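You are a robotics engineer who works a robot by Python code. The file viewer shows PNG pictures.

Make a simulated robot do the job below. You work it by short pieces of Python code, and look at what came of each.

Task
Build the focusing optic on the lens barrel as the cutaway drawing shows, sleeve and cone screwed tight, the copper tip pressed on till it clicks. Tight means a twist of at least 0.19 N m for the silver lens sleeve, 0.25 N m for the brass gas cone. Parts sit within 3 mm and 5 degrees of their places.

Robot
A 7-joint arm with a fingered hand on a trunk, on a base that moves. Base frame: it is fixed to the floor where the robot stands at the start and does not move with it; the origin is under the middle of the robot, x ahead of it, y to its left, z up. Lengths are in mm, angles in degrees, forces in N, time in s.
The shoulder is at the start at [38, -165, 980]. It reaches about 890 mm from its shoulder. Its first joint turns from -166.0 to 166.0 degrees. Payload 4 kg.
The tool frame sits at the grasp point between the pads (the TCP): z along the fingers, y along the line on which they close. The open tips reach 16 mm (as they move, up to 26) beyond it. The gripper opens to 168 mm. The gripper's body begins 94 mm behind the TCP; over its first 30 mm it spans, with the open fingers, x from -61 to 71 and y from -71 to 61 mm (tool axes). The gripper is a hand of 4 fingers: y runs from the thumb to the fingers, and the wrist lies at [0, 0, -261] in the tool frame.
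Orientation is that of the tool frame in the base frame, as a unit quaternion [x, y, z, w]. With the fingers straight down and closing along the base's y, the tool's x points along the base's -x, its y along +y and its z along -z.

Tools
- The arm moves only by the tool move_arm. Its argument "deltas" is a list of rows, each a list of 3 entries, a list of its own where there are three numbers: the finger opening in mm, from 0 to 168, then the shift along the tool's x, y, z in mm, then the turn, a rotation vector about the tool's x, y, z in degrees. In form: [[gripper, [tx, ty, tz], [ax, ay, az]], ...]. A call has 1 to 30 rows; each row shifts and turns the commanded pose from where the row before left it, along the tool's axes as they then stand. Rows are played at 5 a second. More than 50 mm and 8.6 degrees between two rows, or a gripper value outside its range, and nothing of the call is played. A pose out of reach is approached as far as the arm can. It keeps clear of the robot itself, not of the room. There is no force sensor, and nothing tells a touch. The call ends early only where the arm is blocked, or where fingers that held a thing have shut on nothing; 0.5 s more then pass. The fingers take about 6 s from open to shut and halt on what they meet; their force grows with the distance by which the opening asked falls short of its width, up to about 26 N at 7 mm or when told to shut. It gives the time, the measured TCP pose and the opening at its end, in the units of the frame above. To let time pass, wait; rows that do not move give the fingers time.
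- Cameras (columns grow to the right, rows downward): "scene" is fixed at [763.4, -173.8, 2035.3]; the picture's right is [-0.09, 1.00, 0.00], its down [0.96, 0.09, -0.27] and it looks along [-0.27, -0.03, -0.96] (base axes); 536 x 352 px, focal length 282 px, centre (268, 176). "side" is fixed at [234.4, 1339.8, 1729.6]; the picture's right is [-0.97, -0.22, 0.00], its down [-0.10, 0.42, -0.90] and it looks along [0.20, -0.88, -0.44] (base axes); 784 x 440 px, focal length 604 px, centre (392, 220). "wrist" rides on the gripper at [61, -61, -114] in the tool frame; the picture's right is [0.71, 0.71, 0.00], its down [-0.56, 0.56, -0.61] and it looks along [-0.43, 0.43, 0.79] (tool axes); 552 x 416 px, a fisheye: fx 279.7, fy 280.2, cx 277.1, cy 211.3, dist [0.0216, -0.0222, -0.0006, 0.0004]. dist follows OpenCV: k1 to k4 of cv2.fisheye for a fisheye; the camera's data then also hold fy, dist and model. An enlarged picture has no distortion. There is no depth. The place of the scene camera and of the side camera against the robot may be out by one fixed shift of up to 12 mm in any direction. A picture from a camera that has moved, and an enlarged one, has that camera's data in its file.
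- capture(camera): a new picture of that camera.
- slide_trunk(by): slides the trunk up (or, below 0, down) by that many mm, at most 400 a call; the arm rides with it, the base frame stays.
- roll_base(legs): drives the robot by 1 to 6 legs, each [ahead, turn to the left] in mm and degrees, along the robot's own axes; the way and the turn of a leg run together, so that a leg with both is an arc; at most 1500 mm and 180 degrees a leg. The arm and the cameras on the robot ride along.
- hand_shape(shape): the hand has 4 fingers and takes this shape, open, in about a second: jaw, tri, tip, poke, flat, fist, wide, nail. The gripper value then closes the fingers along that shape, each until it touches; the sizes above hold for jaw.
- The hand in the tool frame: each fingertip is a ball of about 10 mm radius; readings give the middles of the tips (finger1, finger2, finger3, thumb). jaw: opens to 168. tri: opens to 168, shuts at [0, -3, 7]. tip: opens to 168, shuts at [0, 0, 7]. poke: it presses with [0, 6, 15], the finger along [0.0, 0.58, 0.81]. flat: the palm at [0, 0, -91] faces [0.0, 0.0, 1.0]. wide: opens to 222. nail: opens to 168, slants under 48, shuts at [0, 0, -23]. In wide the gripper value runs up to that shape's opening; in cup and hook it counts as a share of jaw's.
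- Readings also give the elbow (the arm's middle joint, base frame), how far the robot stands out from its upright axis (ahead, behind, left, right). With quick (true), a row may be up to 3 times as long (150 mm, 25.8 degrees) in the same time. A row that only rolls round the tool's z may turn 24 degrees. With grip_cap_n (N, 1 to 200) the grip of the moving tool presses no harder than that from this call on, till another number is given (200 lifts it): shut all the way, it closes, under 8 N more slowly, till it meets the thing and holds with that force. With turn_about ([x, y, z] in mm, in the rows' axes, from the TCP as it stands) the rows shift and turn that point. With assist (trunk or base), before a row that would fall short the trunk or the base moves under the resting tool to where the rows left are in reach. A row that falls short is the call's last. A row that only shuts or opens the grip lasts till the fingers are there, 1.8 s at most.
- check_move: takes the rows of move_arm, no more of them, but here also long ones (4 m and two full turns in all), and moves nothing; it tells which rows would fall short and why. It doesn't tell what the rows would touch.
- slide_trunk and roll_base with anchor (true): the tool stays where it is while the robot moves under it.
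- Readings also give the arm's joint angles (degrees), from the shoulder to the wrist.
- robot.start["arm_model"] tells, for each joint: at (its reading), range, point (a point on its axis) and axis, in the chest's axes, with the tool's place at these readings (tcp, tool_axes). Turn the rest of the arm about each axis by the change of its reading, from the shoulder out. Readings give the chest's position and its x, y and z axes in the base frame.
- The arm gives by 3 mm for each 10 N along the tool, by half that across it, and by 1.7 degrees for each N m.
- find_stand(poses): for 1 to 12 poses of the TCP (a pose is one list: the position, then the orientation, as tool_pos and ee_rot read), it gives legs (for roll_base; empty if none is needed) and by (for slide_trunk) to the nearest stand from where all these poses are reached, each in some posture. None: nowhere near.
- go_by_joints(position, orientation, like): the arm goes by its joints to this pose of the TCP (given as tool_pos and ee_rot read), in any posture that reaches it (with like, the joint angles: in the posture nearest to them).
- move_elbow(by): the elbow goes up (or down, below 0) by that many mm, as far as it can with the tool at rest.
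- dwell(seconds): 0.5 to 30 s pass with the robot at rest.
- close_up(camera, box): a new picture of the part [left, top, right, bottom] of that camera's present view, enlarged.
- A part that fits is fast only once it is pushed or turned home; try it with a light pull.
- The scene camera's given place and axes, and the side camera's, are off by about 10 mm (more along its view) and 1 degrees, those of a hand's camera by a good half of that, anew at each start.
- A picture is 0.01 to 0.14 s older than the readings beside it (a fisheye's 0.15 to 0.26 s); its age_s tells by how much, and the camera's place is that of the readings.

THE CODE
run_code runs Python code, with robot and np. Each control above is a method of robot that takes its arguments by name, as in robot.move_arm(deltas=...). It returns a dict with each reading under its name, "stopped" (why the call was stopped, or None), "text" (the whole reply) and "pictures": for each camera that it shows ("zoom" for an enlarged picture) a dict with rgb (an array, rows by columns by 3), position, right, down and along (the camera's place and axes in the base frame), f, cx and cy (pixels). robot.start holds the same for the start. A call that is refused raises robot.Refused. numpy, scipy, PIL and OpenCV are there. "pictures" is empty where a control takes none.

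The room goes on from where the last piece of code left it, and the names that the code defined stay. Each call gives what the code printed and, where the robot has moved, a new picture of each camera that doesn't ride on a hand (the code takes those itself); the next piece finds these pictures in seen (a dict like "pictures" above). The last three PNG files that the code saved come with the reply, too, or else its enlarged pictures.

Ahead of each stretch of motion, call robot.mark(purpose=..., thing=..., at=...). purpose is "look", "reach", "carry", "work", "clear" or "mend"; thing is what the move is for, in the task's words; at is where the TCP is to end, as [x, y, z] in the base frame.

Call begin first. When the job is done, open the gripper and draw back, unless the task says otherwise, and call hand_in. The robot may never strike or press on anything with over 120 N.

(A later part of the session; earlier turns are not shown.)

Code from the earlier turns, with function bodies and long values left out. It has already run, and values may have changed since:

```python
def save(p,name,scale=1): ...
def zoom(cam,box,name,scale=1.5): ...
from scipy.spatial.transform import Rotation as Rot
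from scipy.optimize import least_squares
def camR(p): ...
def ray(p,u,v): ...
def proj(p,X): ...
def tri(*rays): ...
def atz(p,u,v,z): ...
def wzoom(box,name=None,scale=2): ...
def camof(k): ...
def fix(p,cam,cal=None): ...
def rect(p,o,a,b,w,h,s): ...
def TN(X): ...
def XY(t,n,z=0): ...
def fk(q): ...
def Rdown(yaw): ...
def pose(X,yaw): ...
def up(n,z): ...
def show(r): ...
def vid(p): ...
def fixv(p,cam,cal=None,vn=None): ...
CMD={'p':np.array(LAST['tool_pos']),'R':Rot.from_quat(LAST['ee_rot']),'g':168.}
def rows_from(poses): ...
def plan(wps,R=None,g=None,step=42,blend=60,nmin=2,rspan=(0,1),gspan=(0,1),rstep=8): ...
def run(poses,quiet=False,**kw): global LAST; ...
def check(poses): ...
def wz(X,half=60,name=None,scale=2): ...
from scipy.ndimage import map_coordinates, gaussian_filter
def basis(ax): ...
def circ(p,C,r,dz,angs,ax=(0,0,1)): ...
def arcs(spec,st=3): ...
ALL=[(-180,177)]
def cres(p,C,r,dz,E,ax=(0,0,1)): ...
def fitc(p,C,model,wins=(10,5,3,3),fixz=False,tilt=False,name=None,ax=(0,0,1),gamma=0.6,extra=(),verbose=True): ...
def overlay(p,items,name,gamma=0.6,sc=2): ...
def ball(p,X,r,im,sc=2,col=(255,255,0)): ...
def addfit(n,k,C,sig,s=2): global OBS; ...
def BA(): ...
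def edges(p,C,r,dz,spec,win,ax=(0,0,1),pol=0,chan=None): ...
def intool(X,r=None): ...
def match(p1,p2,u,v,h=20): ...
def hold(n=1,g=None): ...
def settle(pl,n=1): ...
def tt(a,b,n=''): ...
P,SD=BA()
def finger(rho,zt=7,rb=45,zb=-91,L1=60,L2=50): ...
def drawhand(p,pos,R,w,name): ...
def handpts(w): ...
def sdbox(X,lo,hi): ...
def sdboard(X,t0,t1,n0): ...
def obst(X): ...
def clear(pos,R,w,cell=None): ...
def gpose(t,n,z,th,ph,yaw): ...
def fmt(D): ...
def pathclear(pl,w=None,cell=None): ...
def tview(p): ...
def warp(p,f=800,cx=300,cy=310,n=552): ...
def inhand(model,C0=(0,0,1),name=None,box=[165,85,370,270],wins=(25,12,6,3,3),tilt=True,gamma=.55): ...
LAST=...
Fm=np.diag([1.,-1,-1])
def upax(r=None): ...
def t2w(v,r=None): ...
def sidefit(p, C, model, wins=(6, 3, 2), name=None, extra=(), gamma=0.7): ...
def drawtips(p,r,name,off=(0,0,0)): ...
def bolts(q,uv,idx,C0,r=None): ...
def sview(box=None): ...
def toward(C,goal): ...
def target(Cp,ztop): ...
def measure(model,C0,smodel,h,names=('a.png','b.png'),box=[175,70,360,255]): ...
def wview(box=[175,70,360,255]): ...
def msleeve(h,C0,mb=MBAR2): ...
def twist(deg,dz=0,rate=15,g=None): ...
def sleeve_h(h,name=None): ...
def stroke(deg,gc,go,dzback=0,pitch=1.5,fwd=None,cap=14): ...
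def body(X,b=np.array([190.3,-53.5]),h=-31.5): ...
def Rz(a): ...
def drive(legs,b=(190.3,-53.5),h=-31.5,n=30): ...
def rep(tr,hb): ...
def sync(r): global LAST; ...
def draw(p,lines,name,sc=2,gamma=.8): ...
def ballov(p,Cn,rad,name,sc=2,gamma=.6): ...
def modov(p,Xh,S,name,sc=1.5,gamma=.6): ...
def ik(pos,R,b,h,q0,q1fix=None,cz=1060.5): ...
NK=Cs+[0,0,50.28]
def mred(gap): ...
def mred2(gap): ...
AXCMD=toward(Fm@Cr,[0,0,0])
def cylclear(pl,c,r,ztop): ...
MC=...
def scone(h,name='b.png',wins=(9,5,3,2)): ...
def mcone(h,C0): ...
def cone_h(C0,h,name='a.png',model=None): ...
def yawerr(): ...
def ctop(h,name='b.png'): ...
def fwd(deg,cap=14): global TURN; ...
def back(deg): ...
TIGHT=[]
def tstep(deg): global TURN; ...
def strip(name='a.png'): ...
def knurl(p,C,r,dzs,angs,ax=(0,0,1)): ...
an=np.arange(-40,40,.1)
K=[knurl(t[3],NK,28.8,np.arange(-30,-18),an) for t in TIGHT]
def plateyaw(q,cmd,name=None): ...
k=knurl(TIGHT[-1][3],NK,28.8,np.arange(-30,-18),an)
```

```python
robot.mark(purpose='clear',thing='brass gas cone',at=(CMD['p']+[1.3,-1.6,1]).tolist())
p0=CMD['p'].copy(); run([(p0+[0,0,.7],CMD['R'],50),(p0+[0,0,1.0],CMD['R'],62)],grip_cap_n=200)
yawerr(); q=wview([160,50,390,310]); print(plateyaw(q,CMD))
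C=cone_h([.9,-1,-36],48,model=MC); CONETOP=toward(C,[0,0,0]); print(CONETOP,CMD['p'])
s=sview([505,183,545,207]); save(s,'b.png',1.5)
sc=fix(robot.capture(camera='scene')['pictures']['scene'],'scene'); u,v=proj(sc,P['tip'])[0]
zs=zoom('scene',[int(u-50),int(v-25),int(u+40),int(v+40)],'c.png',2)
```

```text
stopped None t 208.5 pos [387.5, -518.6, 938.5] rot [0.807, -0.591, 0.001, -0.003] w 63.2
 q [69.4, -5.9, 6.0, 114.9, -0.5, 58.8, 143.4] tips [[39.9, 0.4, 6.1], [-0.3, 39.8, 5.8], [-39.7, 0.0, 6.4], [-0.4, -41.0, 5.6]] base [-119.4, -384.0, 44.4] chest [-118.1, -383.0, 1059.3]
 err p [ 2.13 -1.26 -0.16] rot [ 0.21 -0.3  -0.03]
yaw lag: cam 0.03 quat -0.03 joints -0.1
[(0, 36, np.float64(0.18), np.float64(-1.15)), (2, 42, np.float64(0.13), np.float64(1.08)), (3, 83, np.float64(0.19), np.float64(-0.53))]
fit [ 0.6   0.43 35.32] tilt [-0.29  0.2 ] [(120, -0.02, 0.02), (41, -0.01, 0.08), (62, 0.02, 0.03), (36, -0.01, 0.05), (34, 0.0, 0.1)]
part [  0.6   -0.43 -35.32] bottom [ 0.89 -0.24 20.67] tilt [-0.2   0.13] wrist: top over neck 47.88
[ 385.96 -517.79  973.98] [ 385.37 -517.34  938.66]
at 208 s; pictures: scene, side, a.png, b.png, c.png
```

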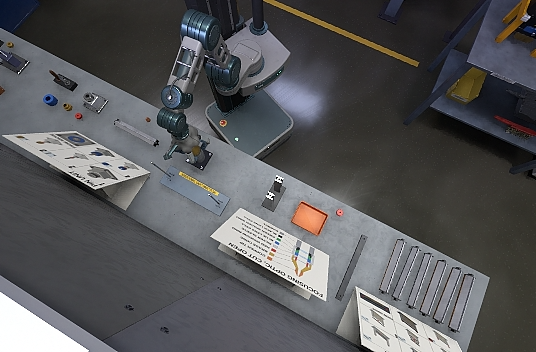

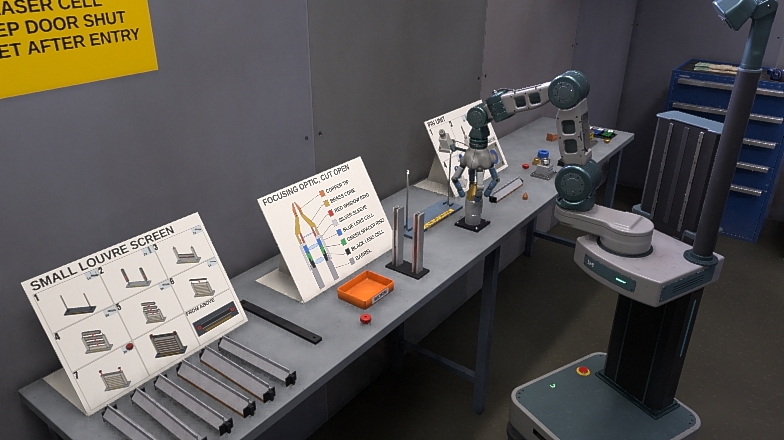

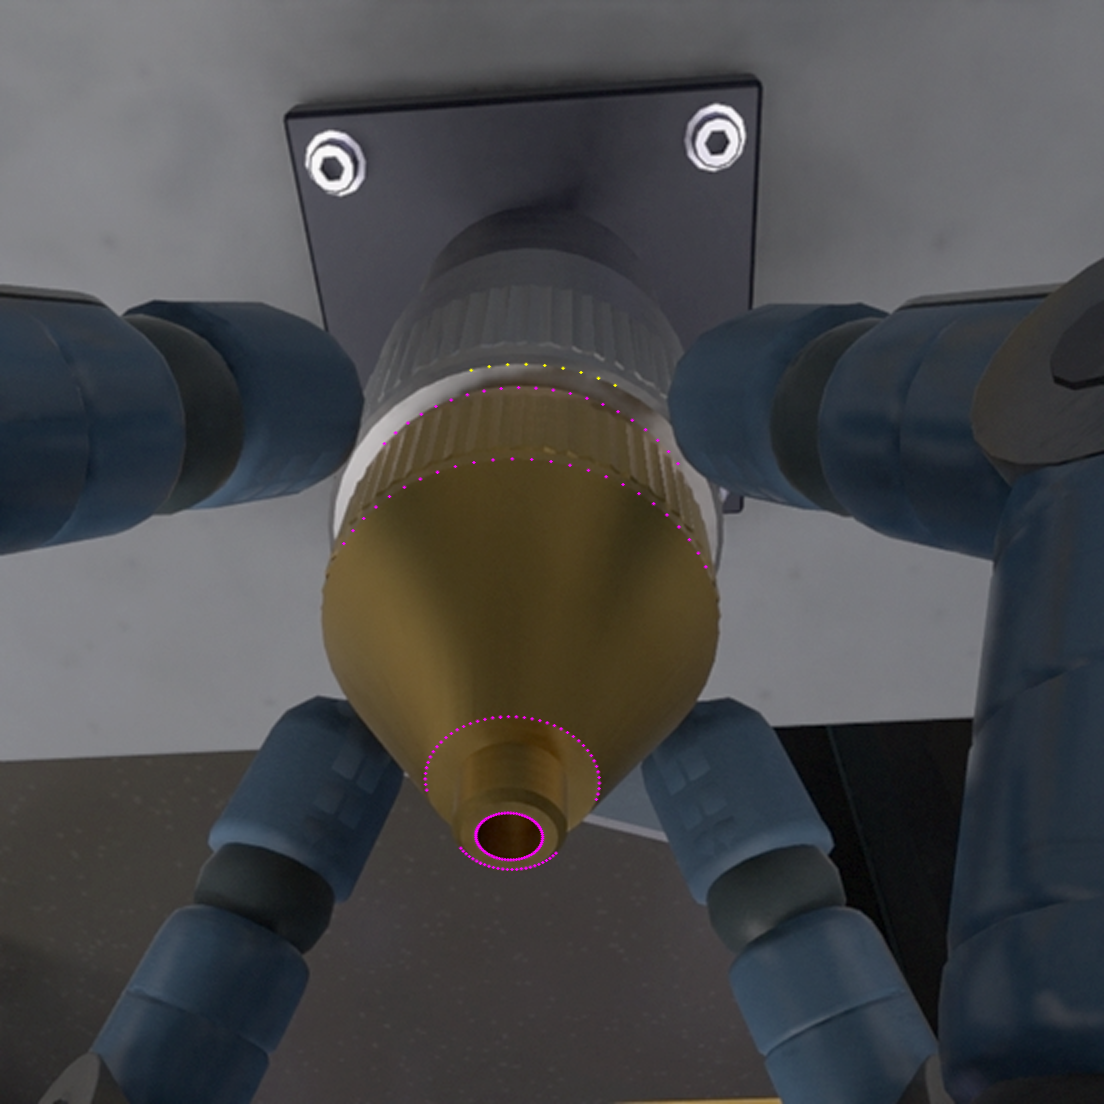

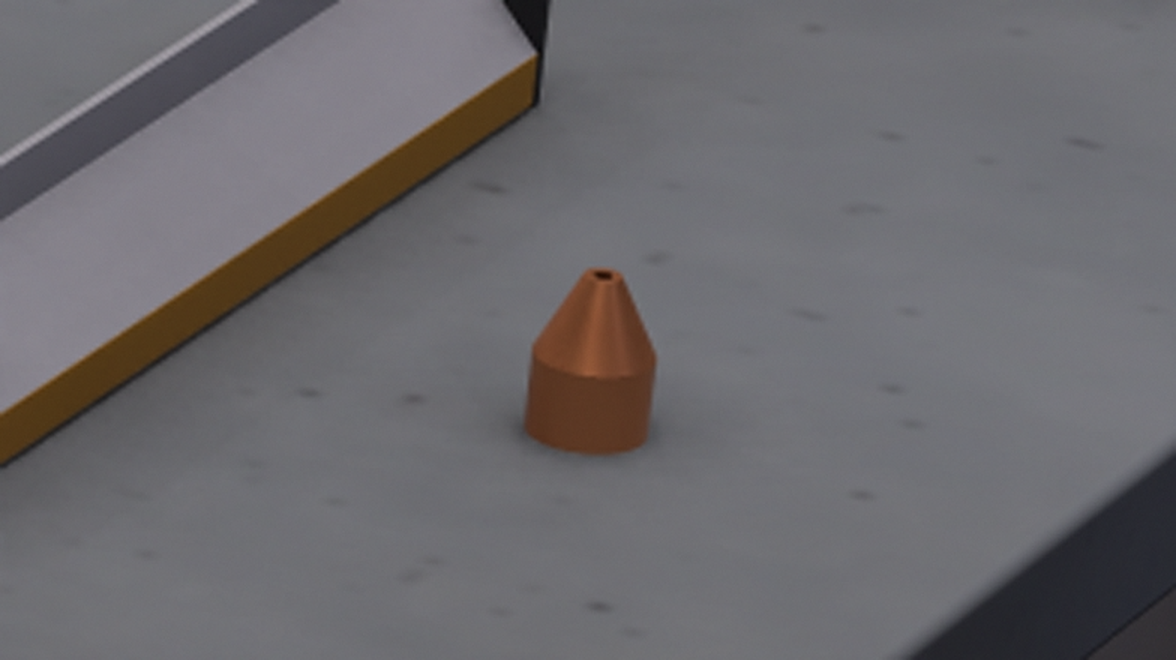

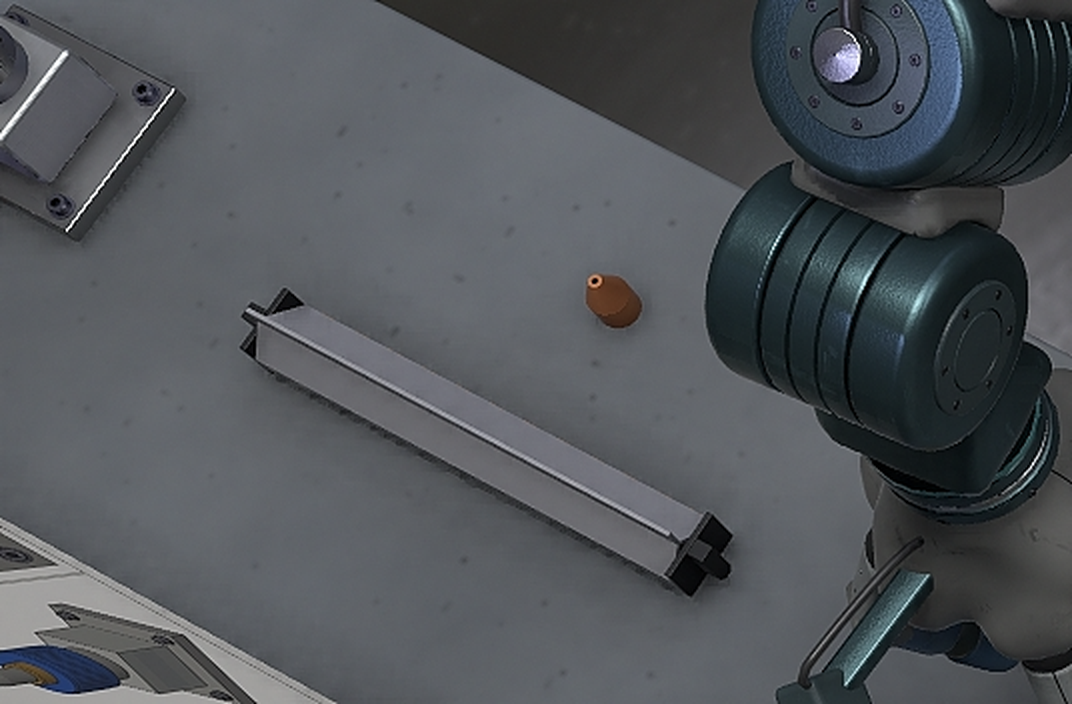

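```python
robot.mark(purpose='reach',thing='copper tip',at=[220.0,-785.8,837.5])
Ht=np.array([219.0,-783.8,866]); Rt=Rdown(-213.4)
pl=settle(plan([np.r_[CMD['p'][:2],1012],[325,-614,1008],np.r_[Ht[:2]+[4,6],925],Ht],R=Rt,g=36,step=38,blend=28,rspan=(.2,.85),gspan=(.3,.8)),2)
print(np.array([p for p,_,_ in pl])); print(cylclear(pl,AXCMD,10,974.5),cylclear(pl,AXCMD,18,962)); pathclear(pl); check(pl)
```

```text
[[ 385.37 -517.34  953.24]
 [ 385.37 -517.34  982.41]
 [ 375.88 -532.55 1010.23]
 [ 356.6  -563.41 1010.09]
 [ 337.29 -594.32 1008.73]
 [ 318.39 -624.63 1001.89]
 [ 300.55 -653.27  988.1 ]
 [ 282.84 -681.7   973.69]
 [ 265.13 -710.14  959.29]
 [ 247.43 -738.57  944.88]
 [ 230.15 -766.3   928.91]
 [ 221.35 -780.28  899.92]
 [ 219.77 -782.65  877.31]
 [ 219.   -783.8   866.  ]
 [ 219.   -783.8   866.  ]
 [ 219.   -783.8   866.  ]]
[19.4, 19.4, 25.7, 26.9, 47.8, 73.8, 92.7, 115.7, 144.4, 176.6, 209.3, 225.8, 228.7, 229.2, 229.2, 229.2] [11.4, 15.3, 33.5, 34.1, 48.6, 72.4, 93.0, 112.5, 138.9, 169.7, 201.4, 217.8, 220.7, 222.0, 222.0, 222.0]
{'table': 31.2, 'plate': 328.5, 'post2': 305.1, 'post1': 298.6, 'tray': 448.9, 'board': 254.2, 'louvre': 803.0, 'wall': 260.4, 'rod1': 150.0, 'rod2': 59.8}
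16 every row is in reach
fingertips at the last pose, as now bent (base frame): [[253.0, -807.0, 860.0], [198.0, -818.0, 860.0], [187.0, -763.0, 860.0], [243.0, -751.0, 860.0]]
at 208 s; pictures: scene, side
```

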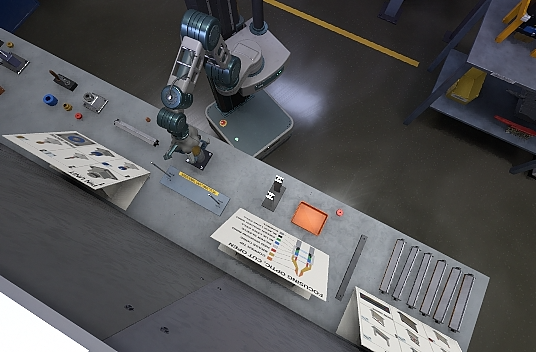

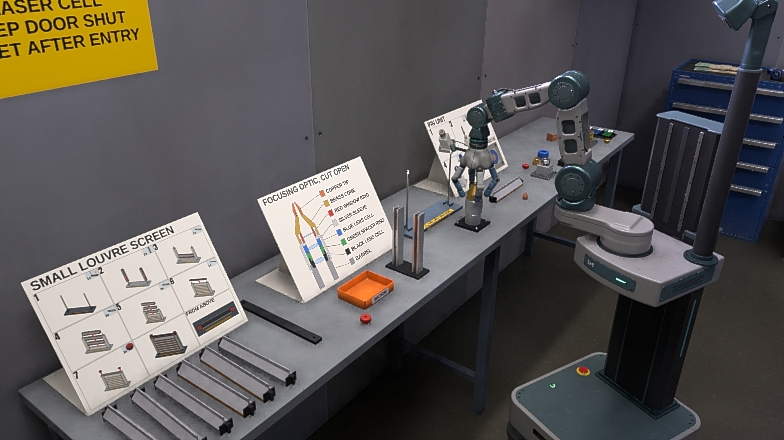

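```python
fz=fix(zs,'scene'); print('slat',TN(atz(fz,300/2,305/2,825)),TN(atz(fz,700/2,517/2,825)),TN(atz(fz,670/2,535/2,850)))
run(pl)
q=wview([215,120,330,235])
CCH=[1,-.3,-.7]
MT=[(1.5,0,ALL,1),(3.0,0,[(120,240)],-1,CCH),(9.5,-13,[(-125,125)],0),(9.5,-25.3,[(-70,70)],-1,CCH)]
overlay(q,[([0,0,-22],upax(),MT)],'a.png',.7)
```

```text
slat [-750.9  580.9  825. ] [-543.   581.3  825. ] [-535.3  597.8  850. ]
stopped None t 211.8 pos [220.8, -784.2, 867.5] rot [0.957, -0.29, 0.0, 0.0] w 36.2
 q [105.1, -6.5, 21.2, 110.2, -0.1, 48.7, 69.3] tips [[26.7, 0.0, 5.7], [0.5, 27.1, 5.7], [-27.8, -0.5, 6.3], [-0.1, -27.1, 6.5]] base [-119.5, -384.0, 44.4] chest [-118.2, -383.0, 1059.2]
 err p [ 1.8 -0.4  1.5] rot [ 0.    0.   -0.32]
at 212 s; pictures: scene, side, a.png
```

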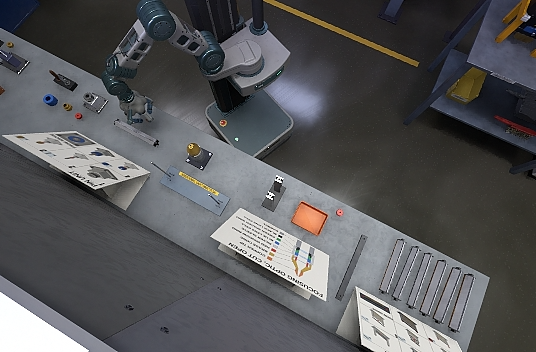

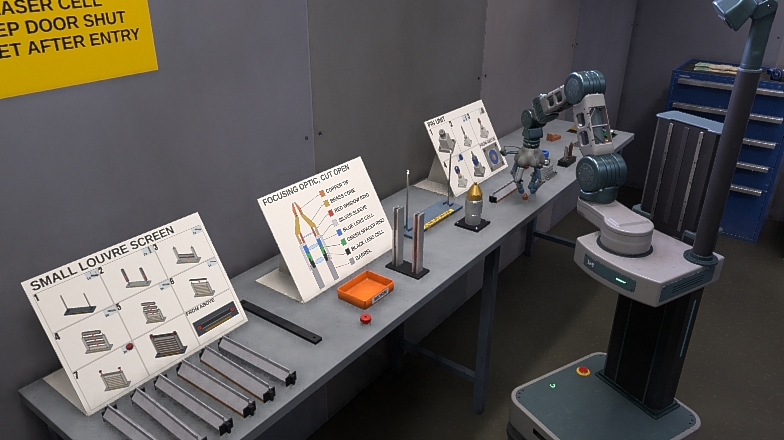

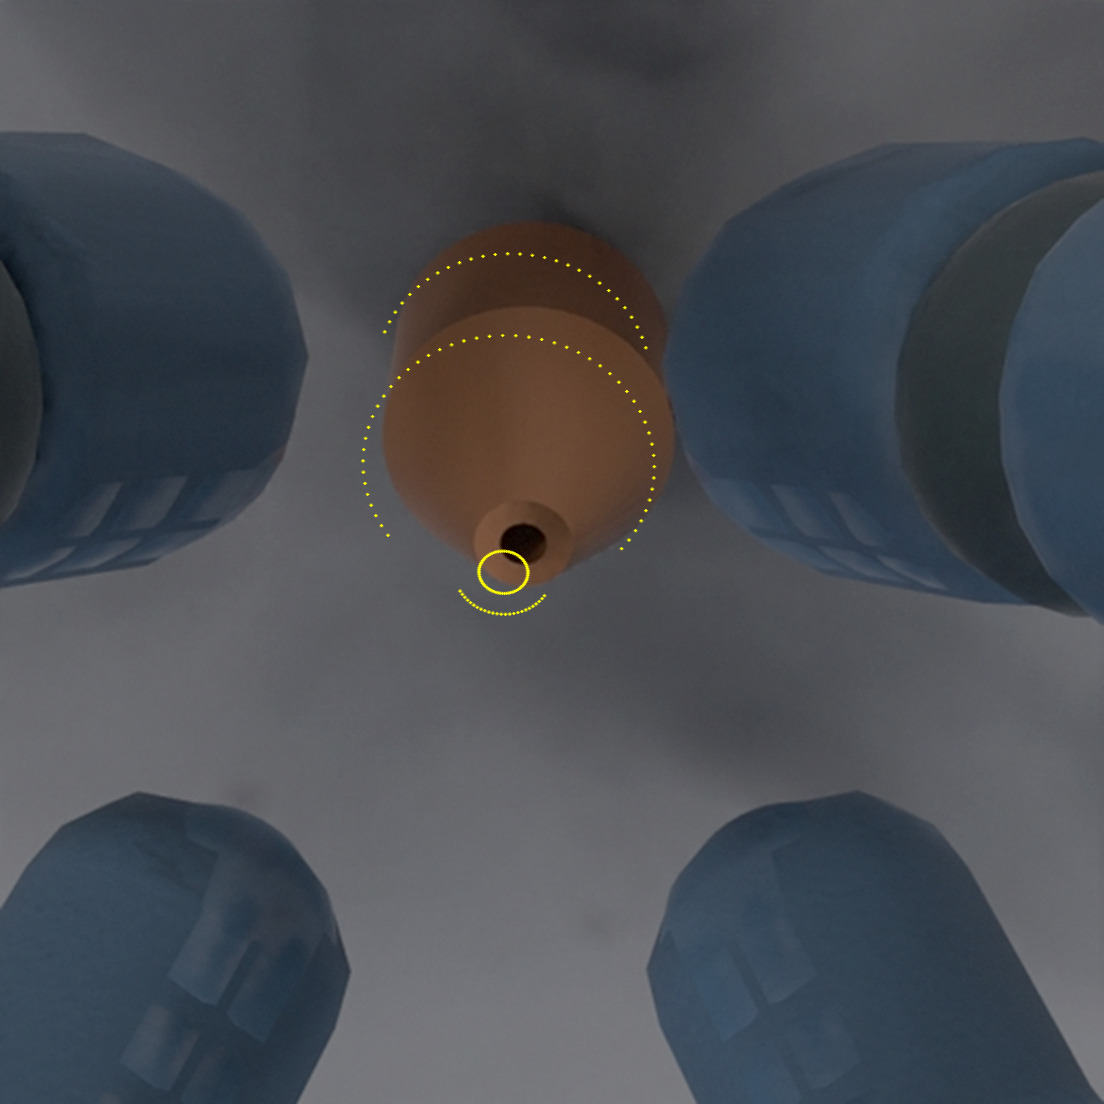

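```python
MT=[(1.4,0,ALL,1),(2.95,0,[(120,240)],-1,CCH),(9.5,-13,[(-110,110)],0),(9.5,-26,[(-70,70)],-1,CCH)]
Ct,_=fitc(q,[2.4,0.7,-22],MT,wins=(10,5,3,2),ax=upax(),name='a.png')
print('table in CMD frame',CMD['p'][2]+Ct[2]-26)
G=toward(Fm@Ct,[1.0,-0.7,-7.2]); print(G)
assert 836<G[2]<839.5
run(settle(plan([G+[0,0,14],G],g=31,step=11,blend=6),2))
WT=[212,130,337,255]
q=wview(WT); Ct,_=fitc(q,[1,.7,7.2],MT,wins=(16,10,5,3,2),ax=upax(),name='a.png',gamma=.55)
s=sview([503,181,547,207]); save(s,'b.png',1.5)
```

```text
fit [  2.19   0.4  -22.24] tilt [0. 0.] [(120, 0.03, 0.03), (41, 0.03, 0.03), (73, -0.01, 0.01), (47, 0.0, 0.03)]
table in CMD frame 817.7640886165756
[ 219.83 -784.71  836.56]
stopped None t 213.3 pos [220.6, -786.5, 837.1] rot [0.957, -0.29, -0.001, 0.0] w 32.9
 q [104.7, -5.9, 25.4, 111.1, 0.0, 43.6, 69.1] tips [[24.7, 0.4, 5.9], [-0.3, 24.7, 5.7], [-25.0, -0.1, 5.9], [0.0, -25.3, 5.8]] base [-119.5, -384.0, 44.4] chest [-118.2, -382.9, 1059.2]
 err p [ 0.77 -1.79  0.54] rot [ 0.03  0.11 -0.32]
fit [0.63 2.25 8.11] tilt [-0.11 -0.03] [(120, 0.03, 0.03), (41, 0.04, 0.04), (70, 0.01, 0.01), (47, -0.02, 0.02)]
at 213 s; pictures: scene, side, a.png, b.png
```

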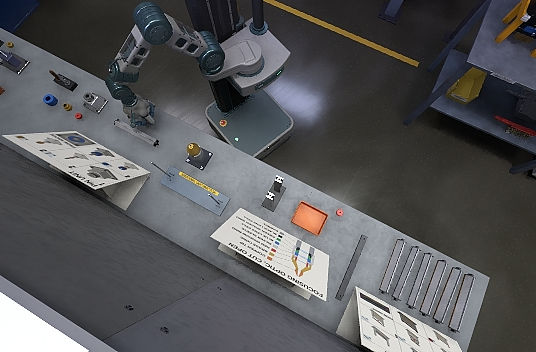

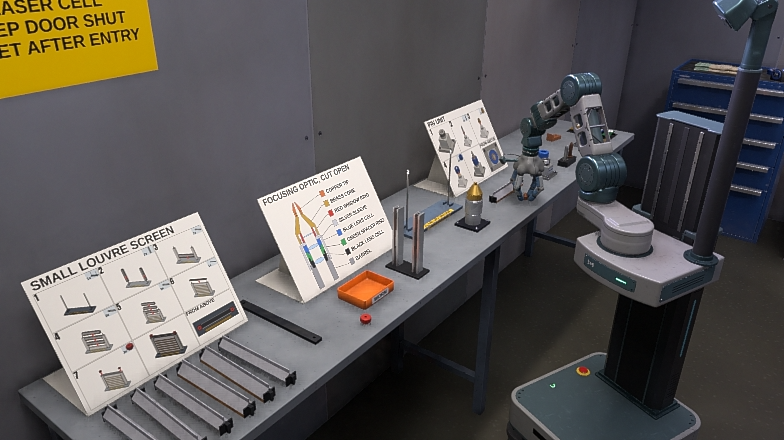

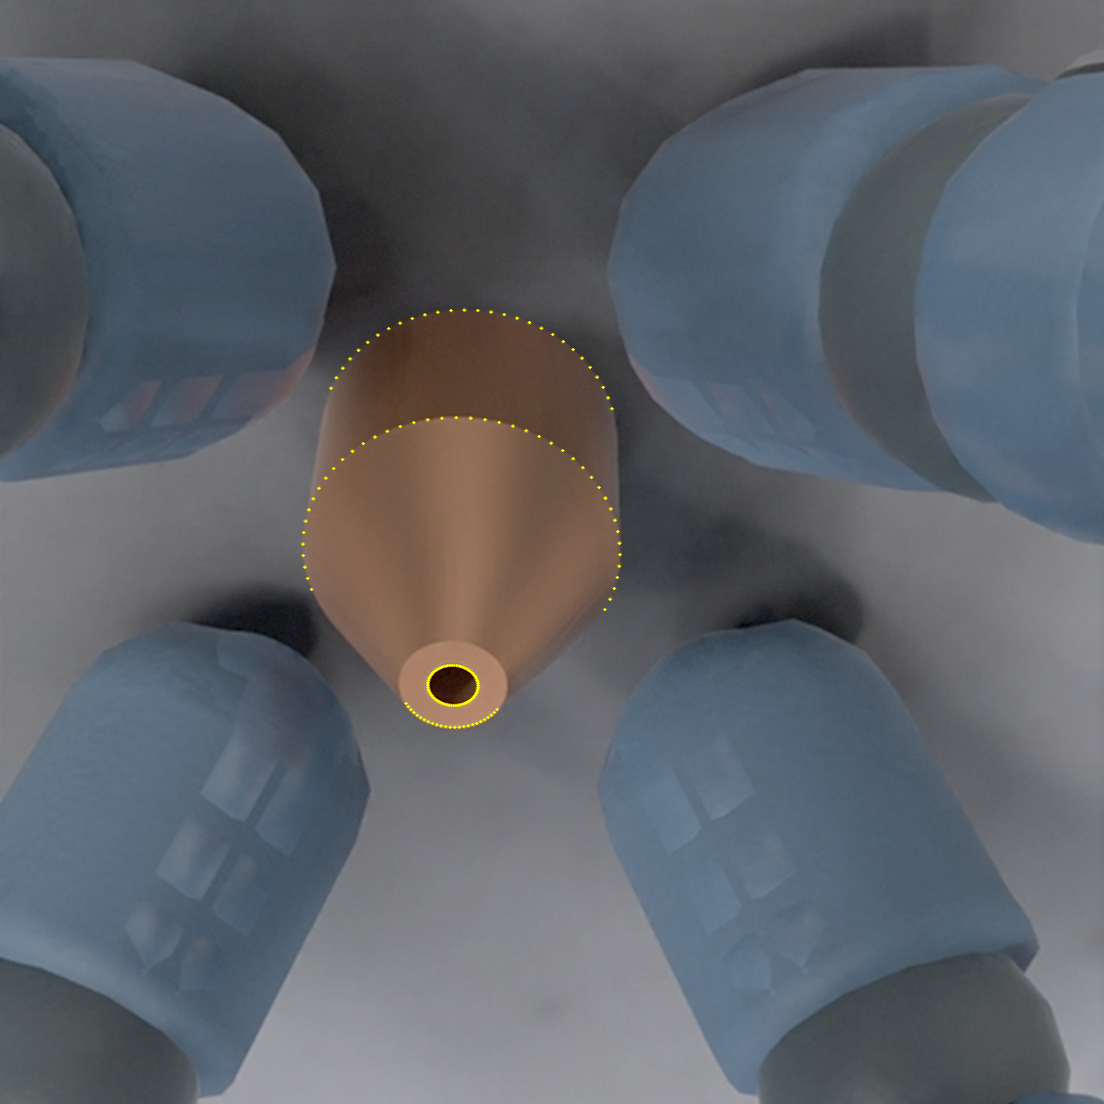

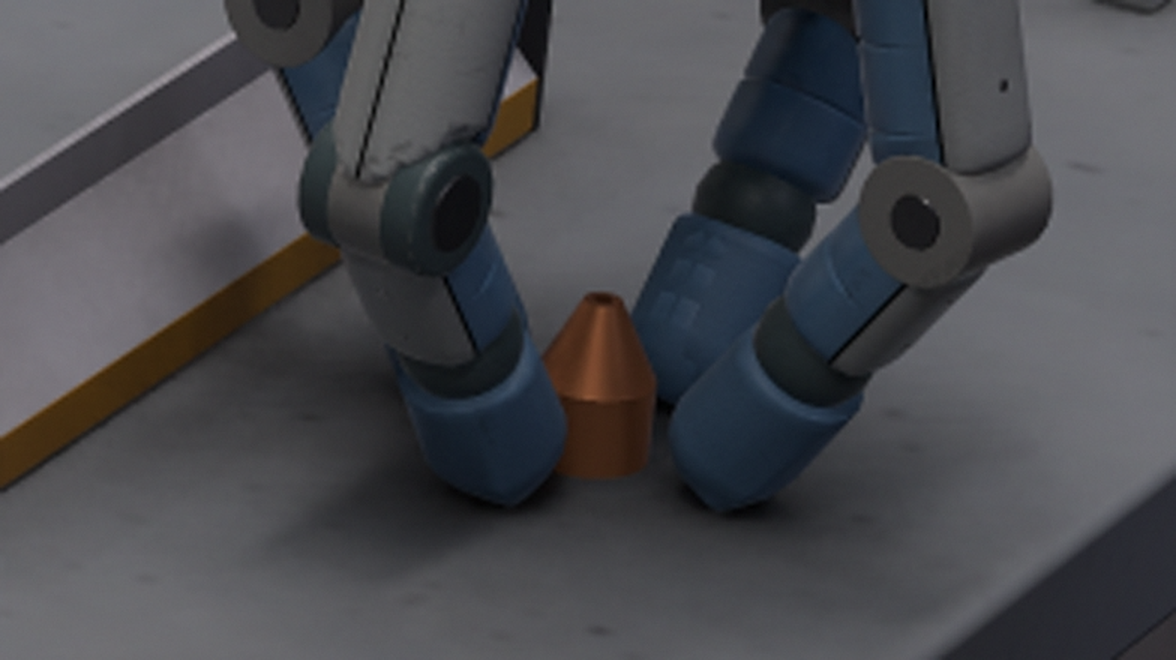

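```python
G=toward(Fm@Ct,[0.9,-0.9,-8.6]); R_=CMD['R']
run([(G,R_,27),(G,R_,22),(G,R_,10),(G,R_,10)],grip_cap_n=200)
MTH=[(1.4,0,ALL,1),(2.95,0,[(120,240)],-1,CCH),(9.5,-13,[(-14,14),(82,105),(255,278)],0)]
q=wview(WT); Ct,_=fitc(q,[1,.9,10],MTH,wins=(16,10,5,3,2),ax=upax(),name='a.png',gamma=.55)
s=sview([503,181,547,207]); save(s,'b.png',1.5)
```

```text
stopped None t 214.4 pos [220.8, -784.4, 835.0] rot [0.957, -0.29, 0.0, 0.0] w 30.3
 q [104.6, -5.9, 25.4, 111.3, -0.1, 43.3, 69.2] tips [[14.9, 0.1, 2.9], [0.7, 14.6, 2.6], [-16.1, 0.5, 4.0], [-0.1, -17.4, 3.0]] base [-119.5, -384.0, 44.4] chest [-118.1, -383.1, 1059.2]
 err p [ 0.45 -0.97 -1.07] rot [ 0.    0.   -0.32]
fit [ 0.78  2.49 11.2 ] tilt [0. 0.] [(120, 0.02, 0.02), (41, 0.04, 0.04), (21, -0.08, 0.11)]
at 214 s; pictures: scene, side, a.png, b.png
```

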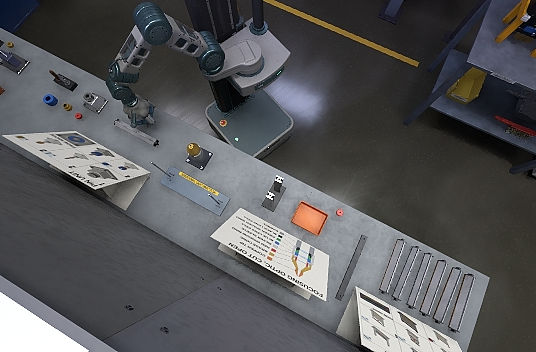

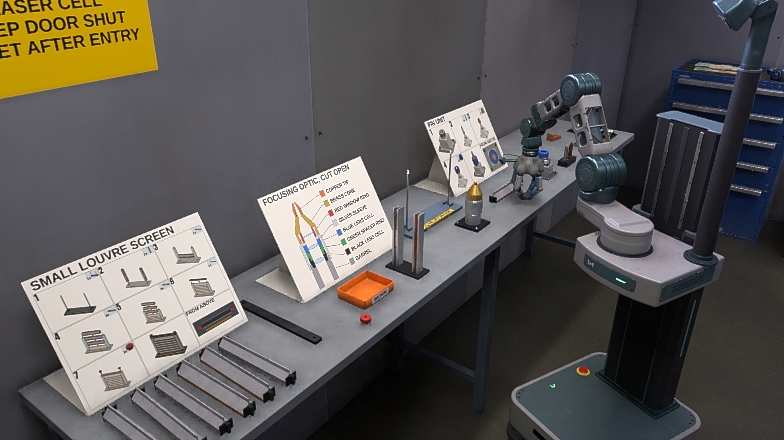

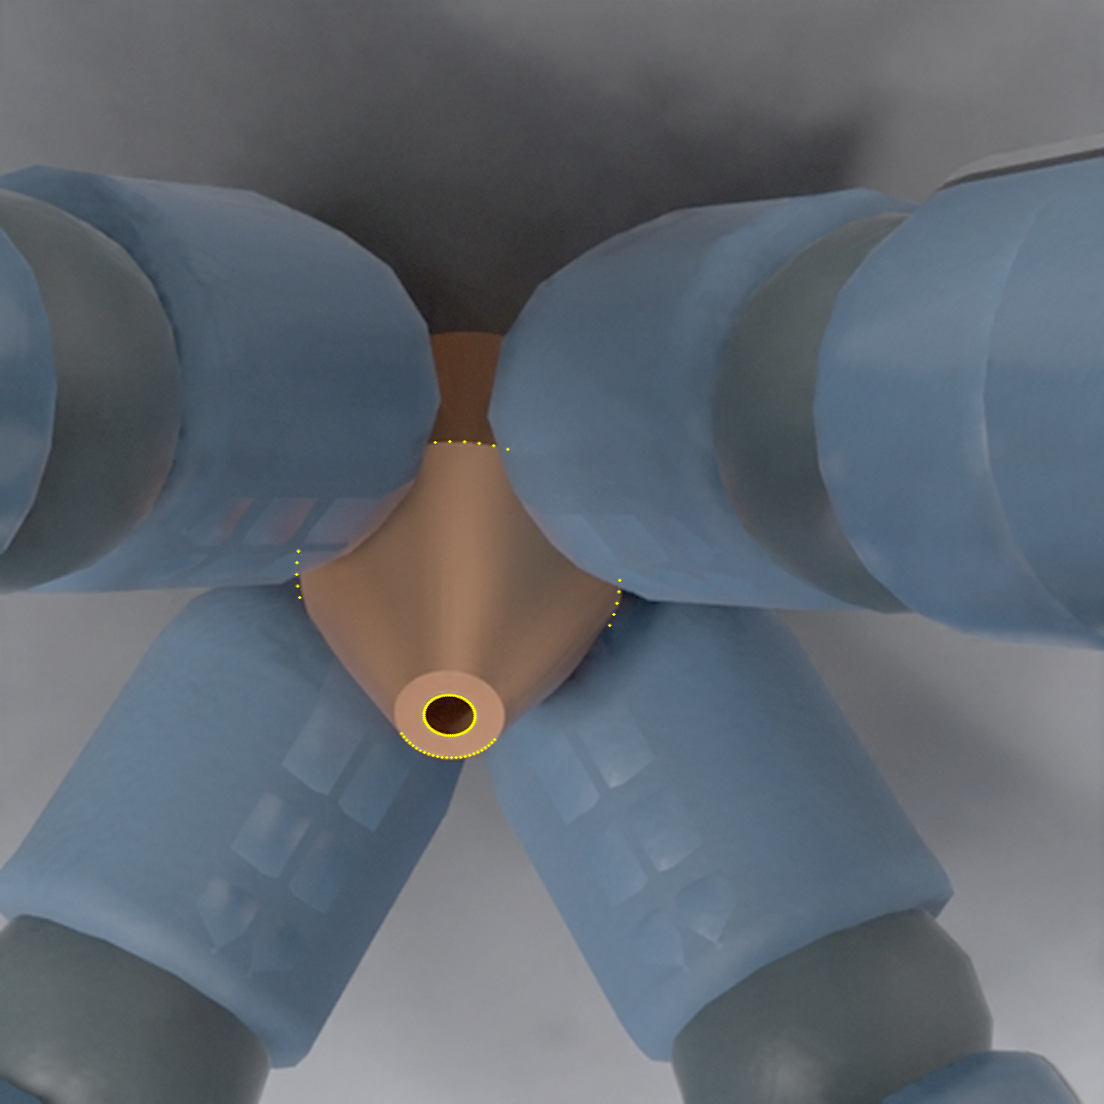

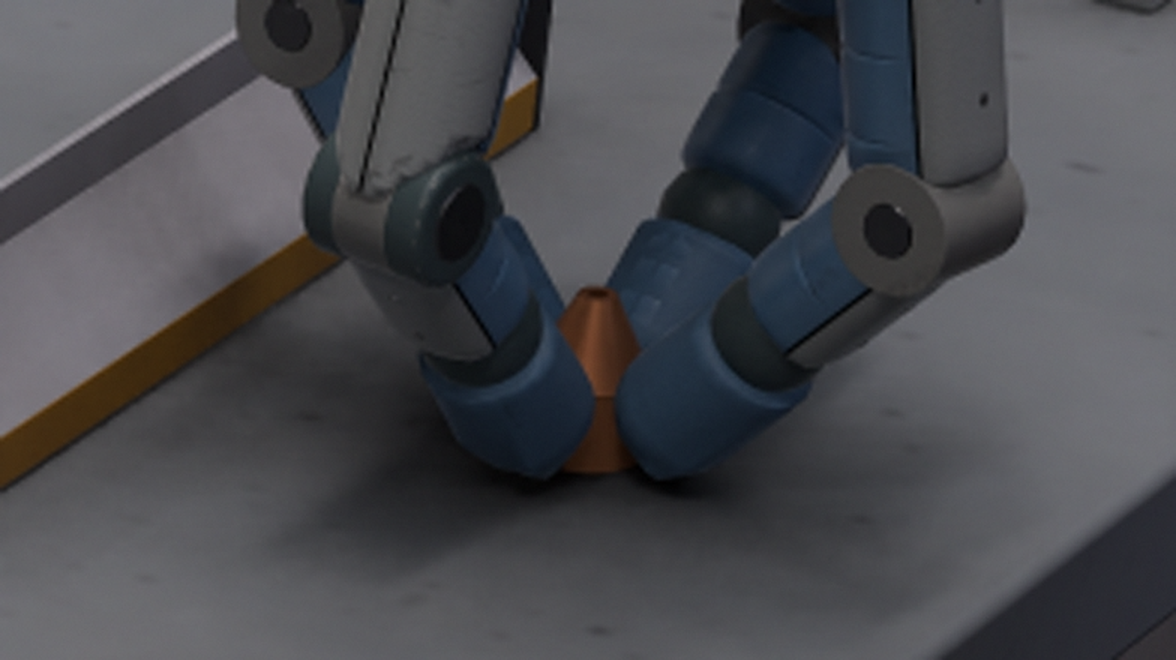

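```python
robot.mark(purpose='carry',thing='copper tip',at=[387.0,-519.0,981.0])
run(settle(plan([CMD['p']+[0,0,16]],step=8),1))
MTH=[(1.4,0,ALL,1),(2.97,0,[(140,220)],-1,CCH),(2.97,0,[(-100,100)],0),(9.5,-13,[(-10,10),(90,105),(255,268)],0),(9.5,-26,[(-11,11)],-1,CCH)]+[(2.97+z*6.53/13,-z,[(128,128),(232,232)],-1,CCH) for z in ()]
C,ax,q=inhand(MTH,(.8,-2.5,-11.2),name='a.png',box=[222,150,322,250],wins=(8,5,3)); print(C,np.degrees(t2w(ax/np.linalg.norm(ax))[:2]))
s=sview([503,178,547,204]); save(s,'b.png',1.5)
```

```text
stopped None t 215.5 pos [220.5, -784.1, 851.9] rot [0.957, -0.29, 0.0, 0.0] w 30.3
 q [104.4, -5.6, 23.1, 111.0, -0.1, 45.9, 69.1] tips [[14.9, 0.1, 2.9], [0.7, 14.6, 2.6], [-16.1, 0.5, 4.0], [-0.1, -17.4, 3.0]] base [-119.5, -384.0, 44.4] chest [-118.1, -383.0, 1059.2]
 err p [ 0.15 -0.67 -0.17] rot [ 0.    0.   -0.32]
fit [ 1.13  2.79 11.74] tilt [-0.13  1.25] [(120, 0.02, 0.02), (27, -0.0, 0.01), (67, 0.0, 0.01), (14, -0.06, 0.06), (6, 0.02, 0.02)]
[  1.13  -2.79 -11.74] [0.58 1.11]
at 216 s; pictures: scene, side, a.png, b.png
```

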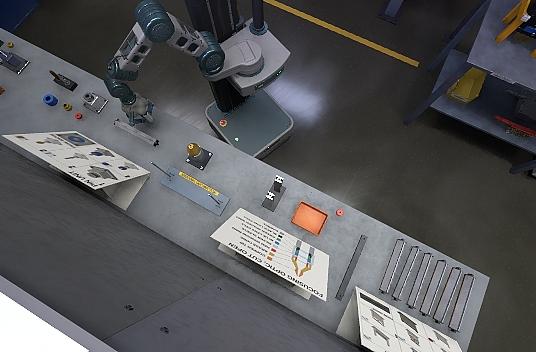

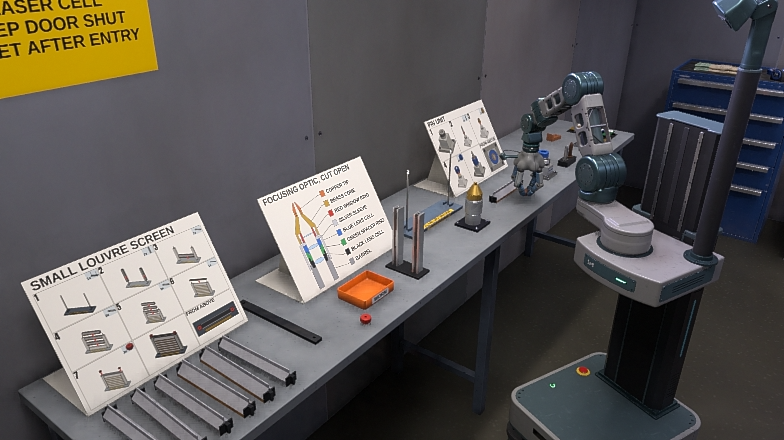

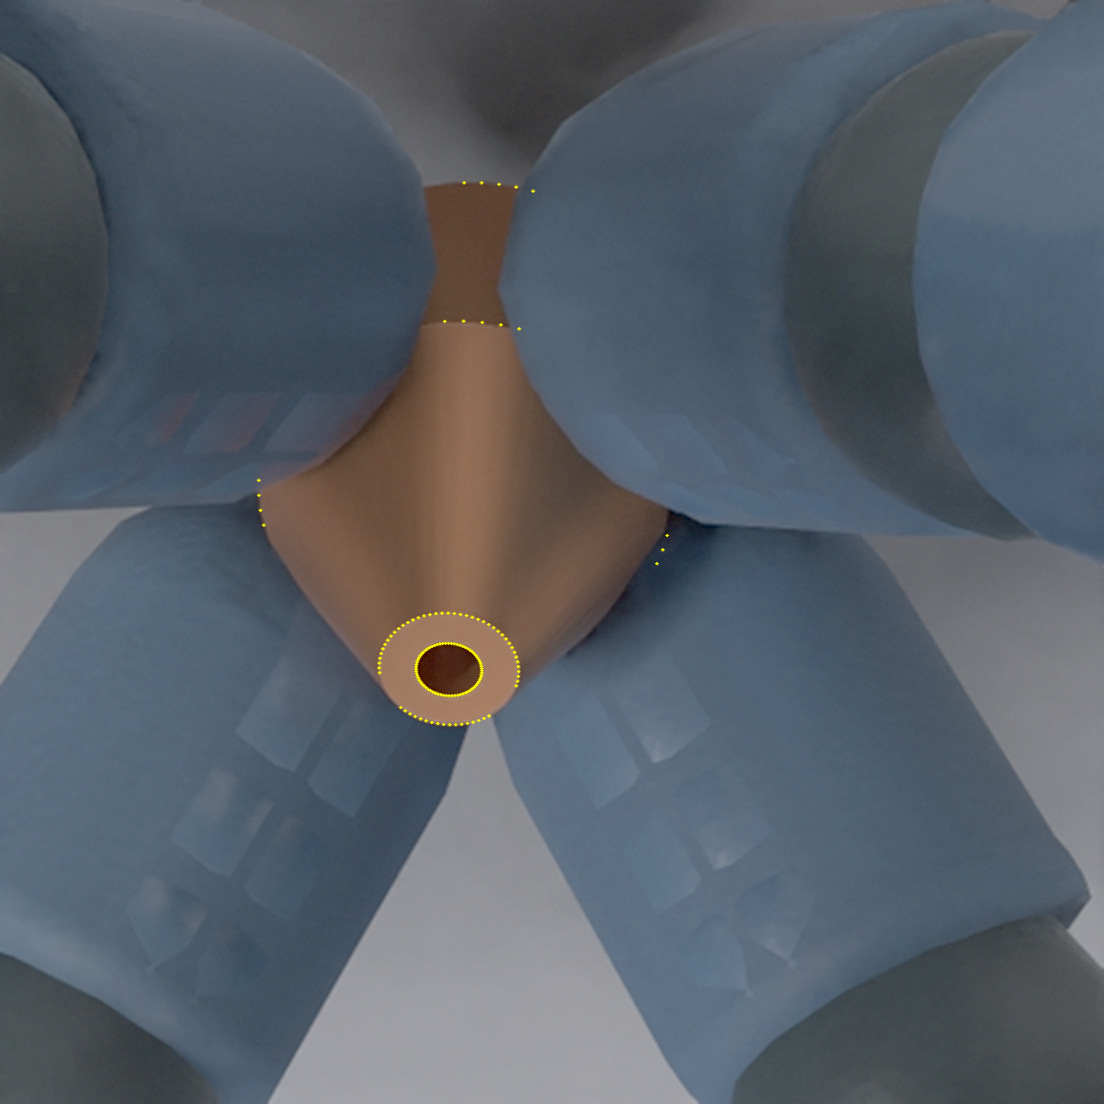

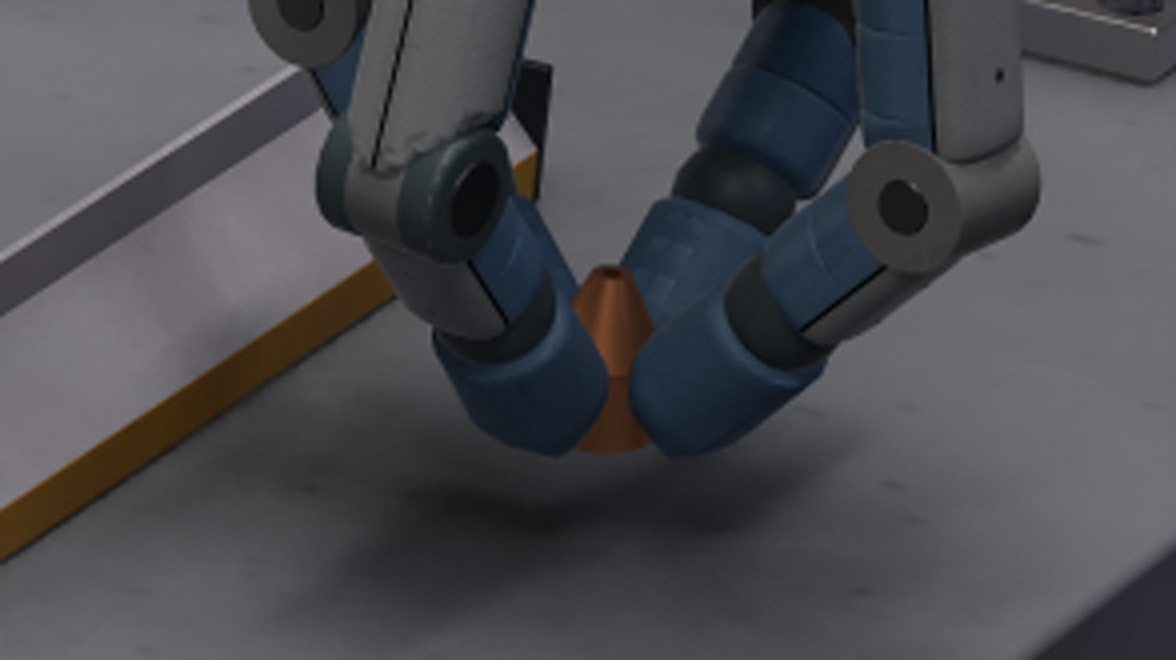

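```python
Cb=Fm@(Fm@C-ax/np.linalg.norm(ax)*26)
G=np.array([385.9,-518.0,0])-CMD['R'].apply([Cb[0],Cb[1],0]); G[2]=974+7+Cb[2]; print(Cb,G)
pl=settle(plan([CMD['p']+[8,13,50],np.r_[G[:2]-[45,73],1008],np.r_[G[:2],1012],G],step=27,blend=30),2)
print(np.array([p for p,_,_ in pl])); print(cylclear(pl,AXCMD,10,974.5),cylclear(pl,AXCMD,26,950)); check(pl)
run(pl)
MTH=[(1.4,0,ALL,1),(2.97,0,[(140,220)],-1,CCH),(2.97,0,[(-100,100)],0),(9.5,-13,[(-10,14),(90,105),(268,274)],0),(9.5,-26,[(-3,20)],-1,CCH)]
C,ax,q=inhand(MTH,C,name='a.png',box=[195,85,355,245],wins=(8,5,3)); print(C,np.degrees(t2w(ax/np.linalg.norm(ax))[:2]))
SBOX4=[454,166,500,196]
s=sview(SBOX4); save(s,'b.png',1.5)
```

```text
[ 1.19 -2.22 14.25] [ 383.68 -519.2   995.25]
[[ 221.89 -780.92  861.72]
 [ 225.06 -775.78  880.98]
 [ 232.25 -764.14  901.95]
 [ 243.12 -746.57  916.25]
 [ 254.97 -727.42  927.63]
 [ 266.82 -708.28  939.01]
 [ 278.68 -689.13  950.39]
 [ 290.53 -669.98  961.77]
 [ 302.38 -650.83  973.15]
 [ 314.24 -631.68  984.53]
 [ 326.1  -612.52  995.87]
 [ 338.52 -592.43 1004.66]
 [ 351.55 -571.31 1009.03]
 [ 364.78 -549.86 1010.32]
 [ 377.18 -529.75 1010.36]
 [ 383.68 -519.2  1003.14]
 [ 383.68 -519.2   995.25]
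 [ 383.68 -519.2   995.25]
 [ 383.68 -519.2   995.25]]
[225.4, 221.3, 212.0, 196.4, 173.9, 151.3, 129.3, 108.6, 89.8, 74.3, 64.0, 53.1, 37.2, 22.2, 19.4, 12.3, 4.5, 4.5, 4.5] [211.9, 210.0, 201.0, 180.4, 158.4, 137.4, 118.0, 100.8, 87.0, 78.2, 68.7, 57.6, 47.2, 43.8, 43.9, 36.6, 28.8, 28.8, 28.8]
19 every row is in reach
fingertips at the last pose, as now bent (base frame): [[398.0, -529.0, 993.0], [377.0, -533.0, 994.0], [372.0, -512.0, 993.0], [395.0, -507.0, 994.0]]
stopped None t 219.4 pos [383.3, -521.4, 996.2] rot [0.957, -0.29, -0.001, 0.0] w 29.9
 q [76.0, -15.7, 2.7, 107.0, -0.1, 70.4, 107.7] tips [[14.9, 0.1, 2.9], [0.7, 14.6, 2.6], [-16.1, 0.5, 4.0], [-0.3, -16.1, 3.7]] base [-119.5, -384.0, 44.4] chest [-118.2, -383.0, 1059.1]
 err p [-0.38 -2.2   0.95] rot [ 0.03  0.11 -0.32]
fit [ 1.13  2.81 11.76] tilt [-0.19  1.35] [(120, 0.01, 0.02), (27, 0.02, 0.02), (60, 0.0, 0.03), (17, -0.06, 0.06), (8, 0.04, 0.04)]
[  1.13  -2.81 -11.76] [0.7  1.19]
at 219 s; pictures: scene, side, a.png, b.png
```

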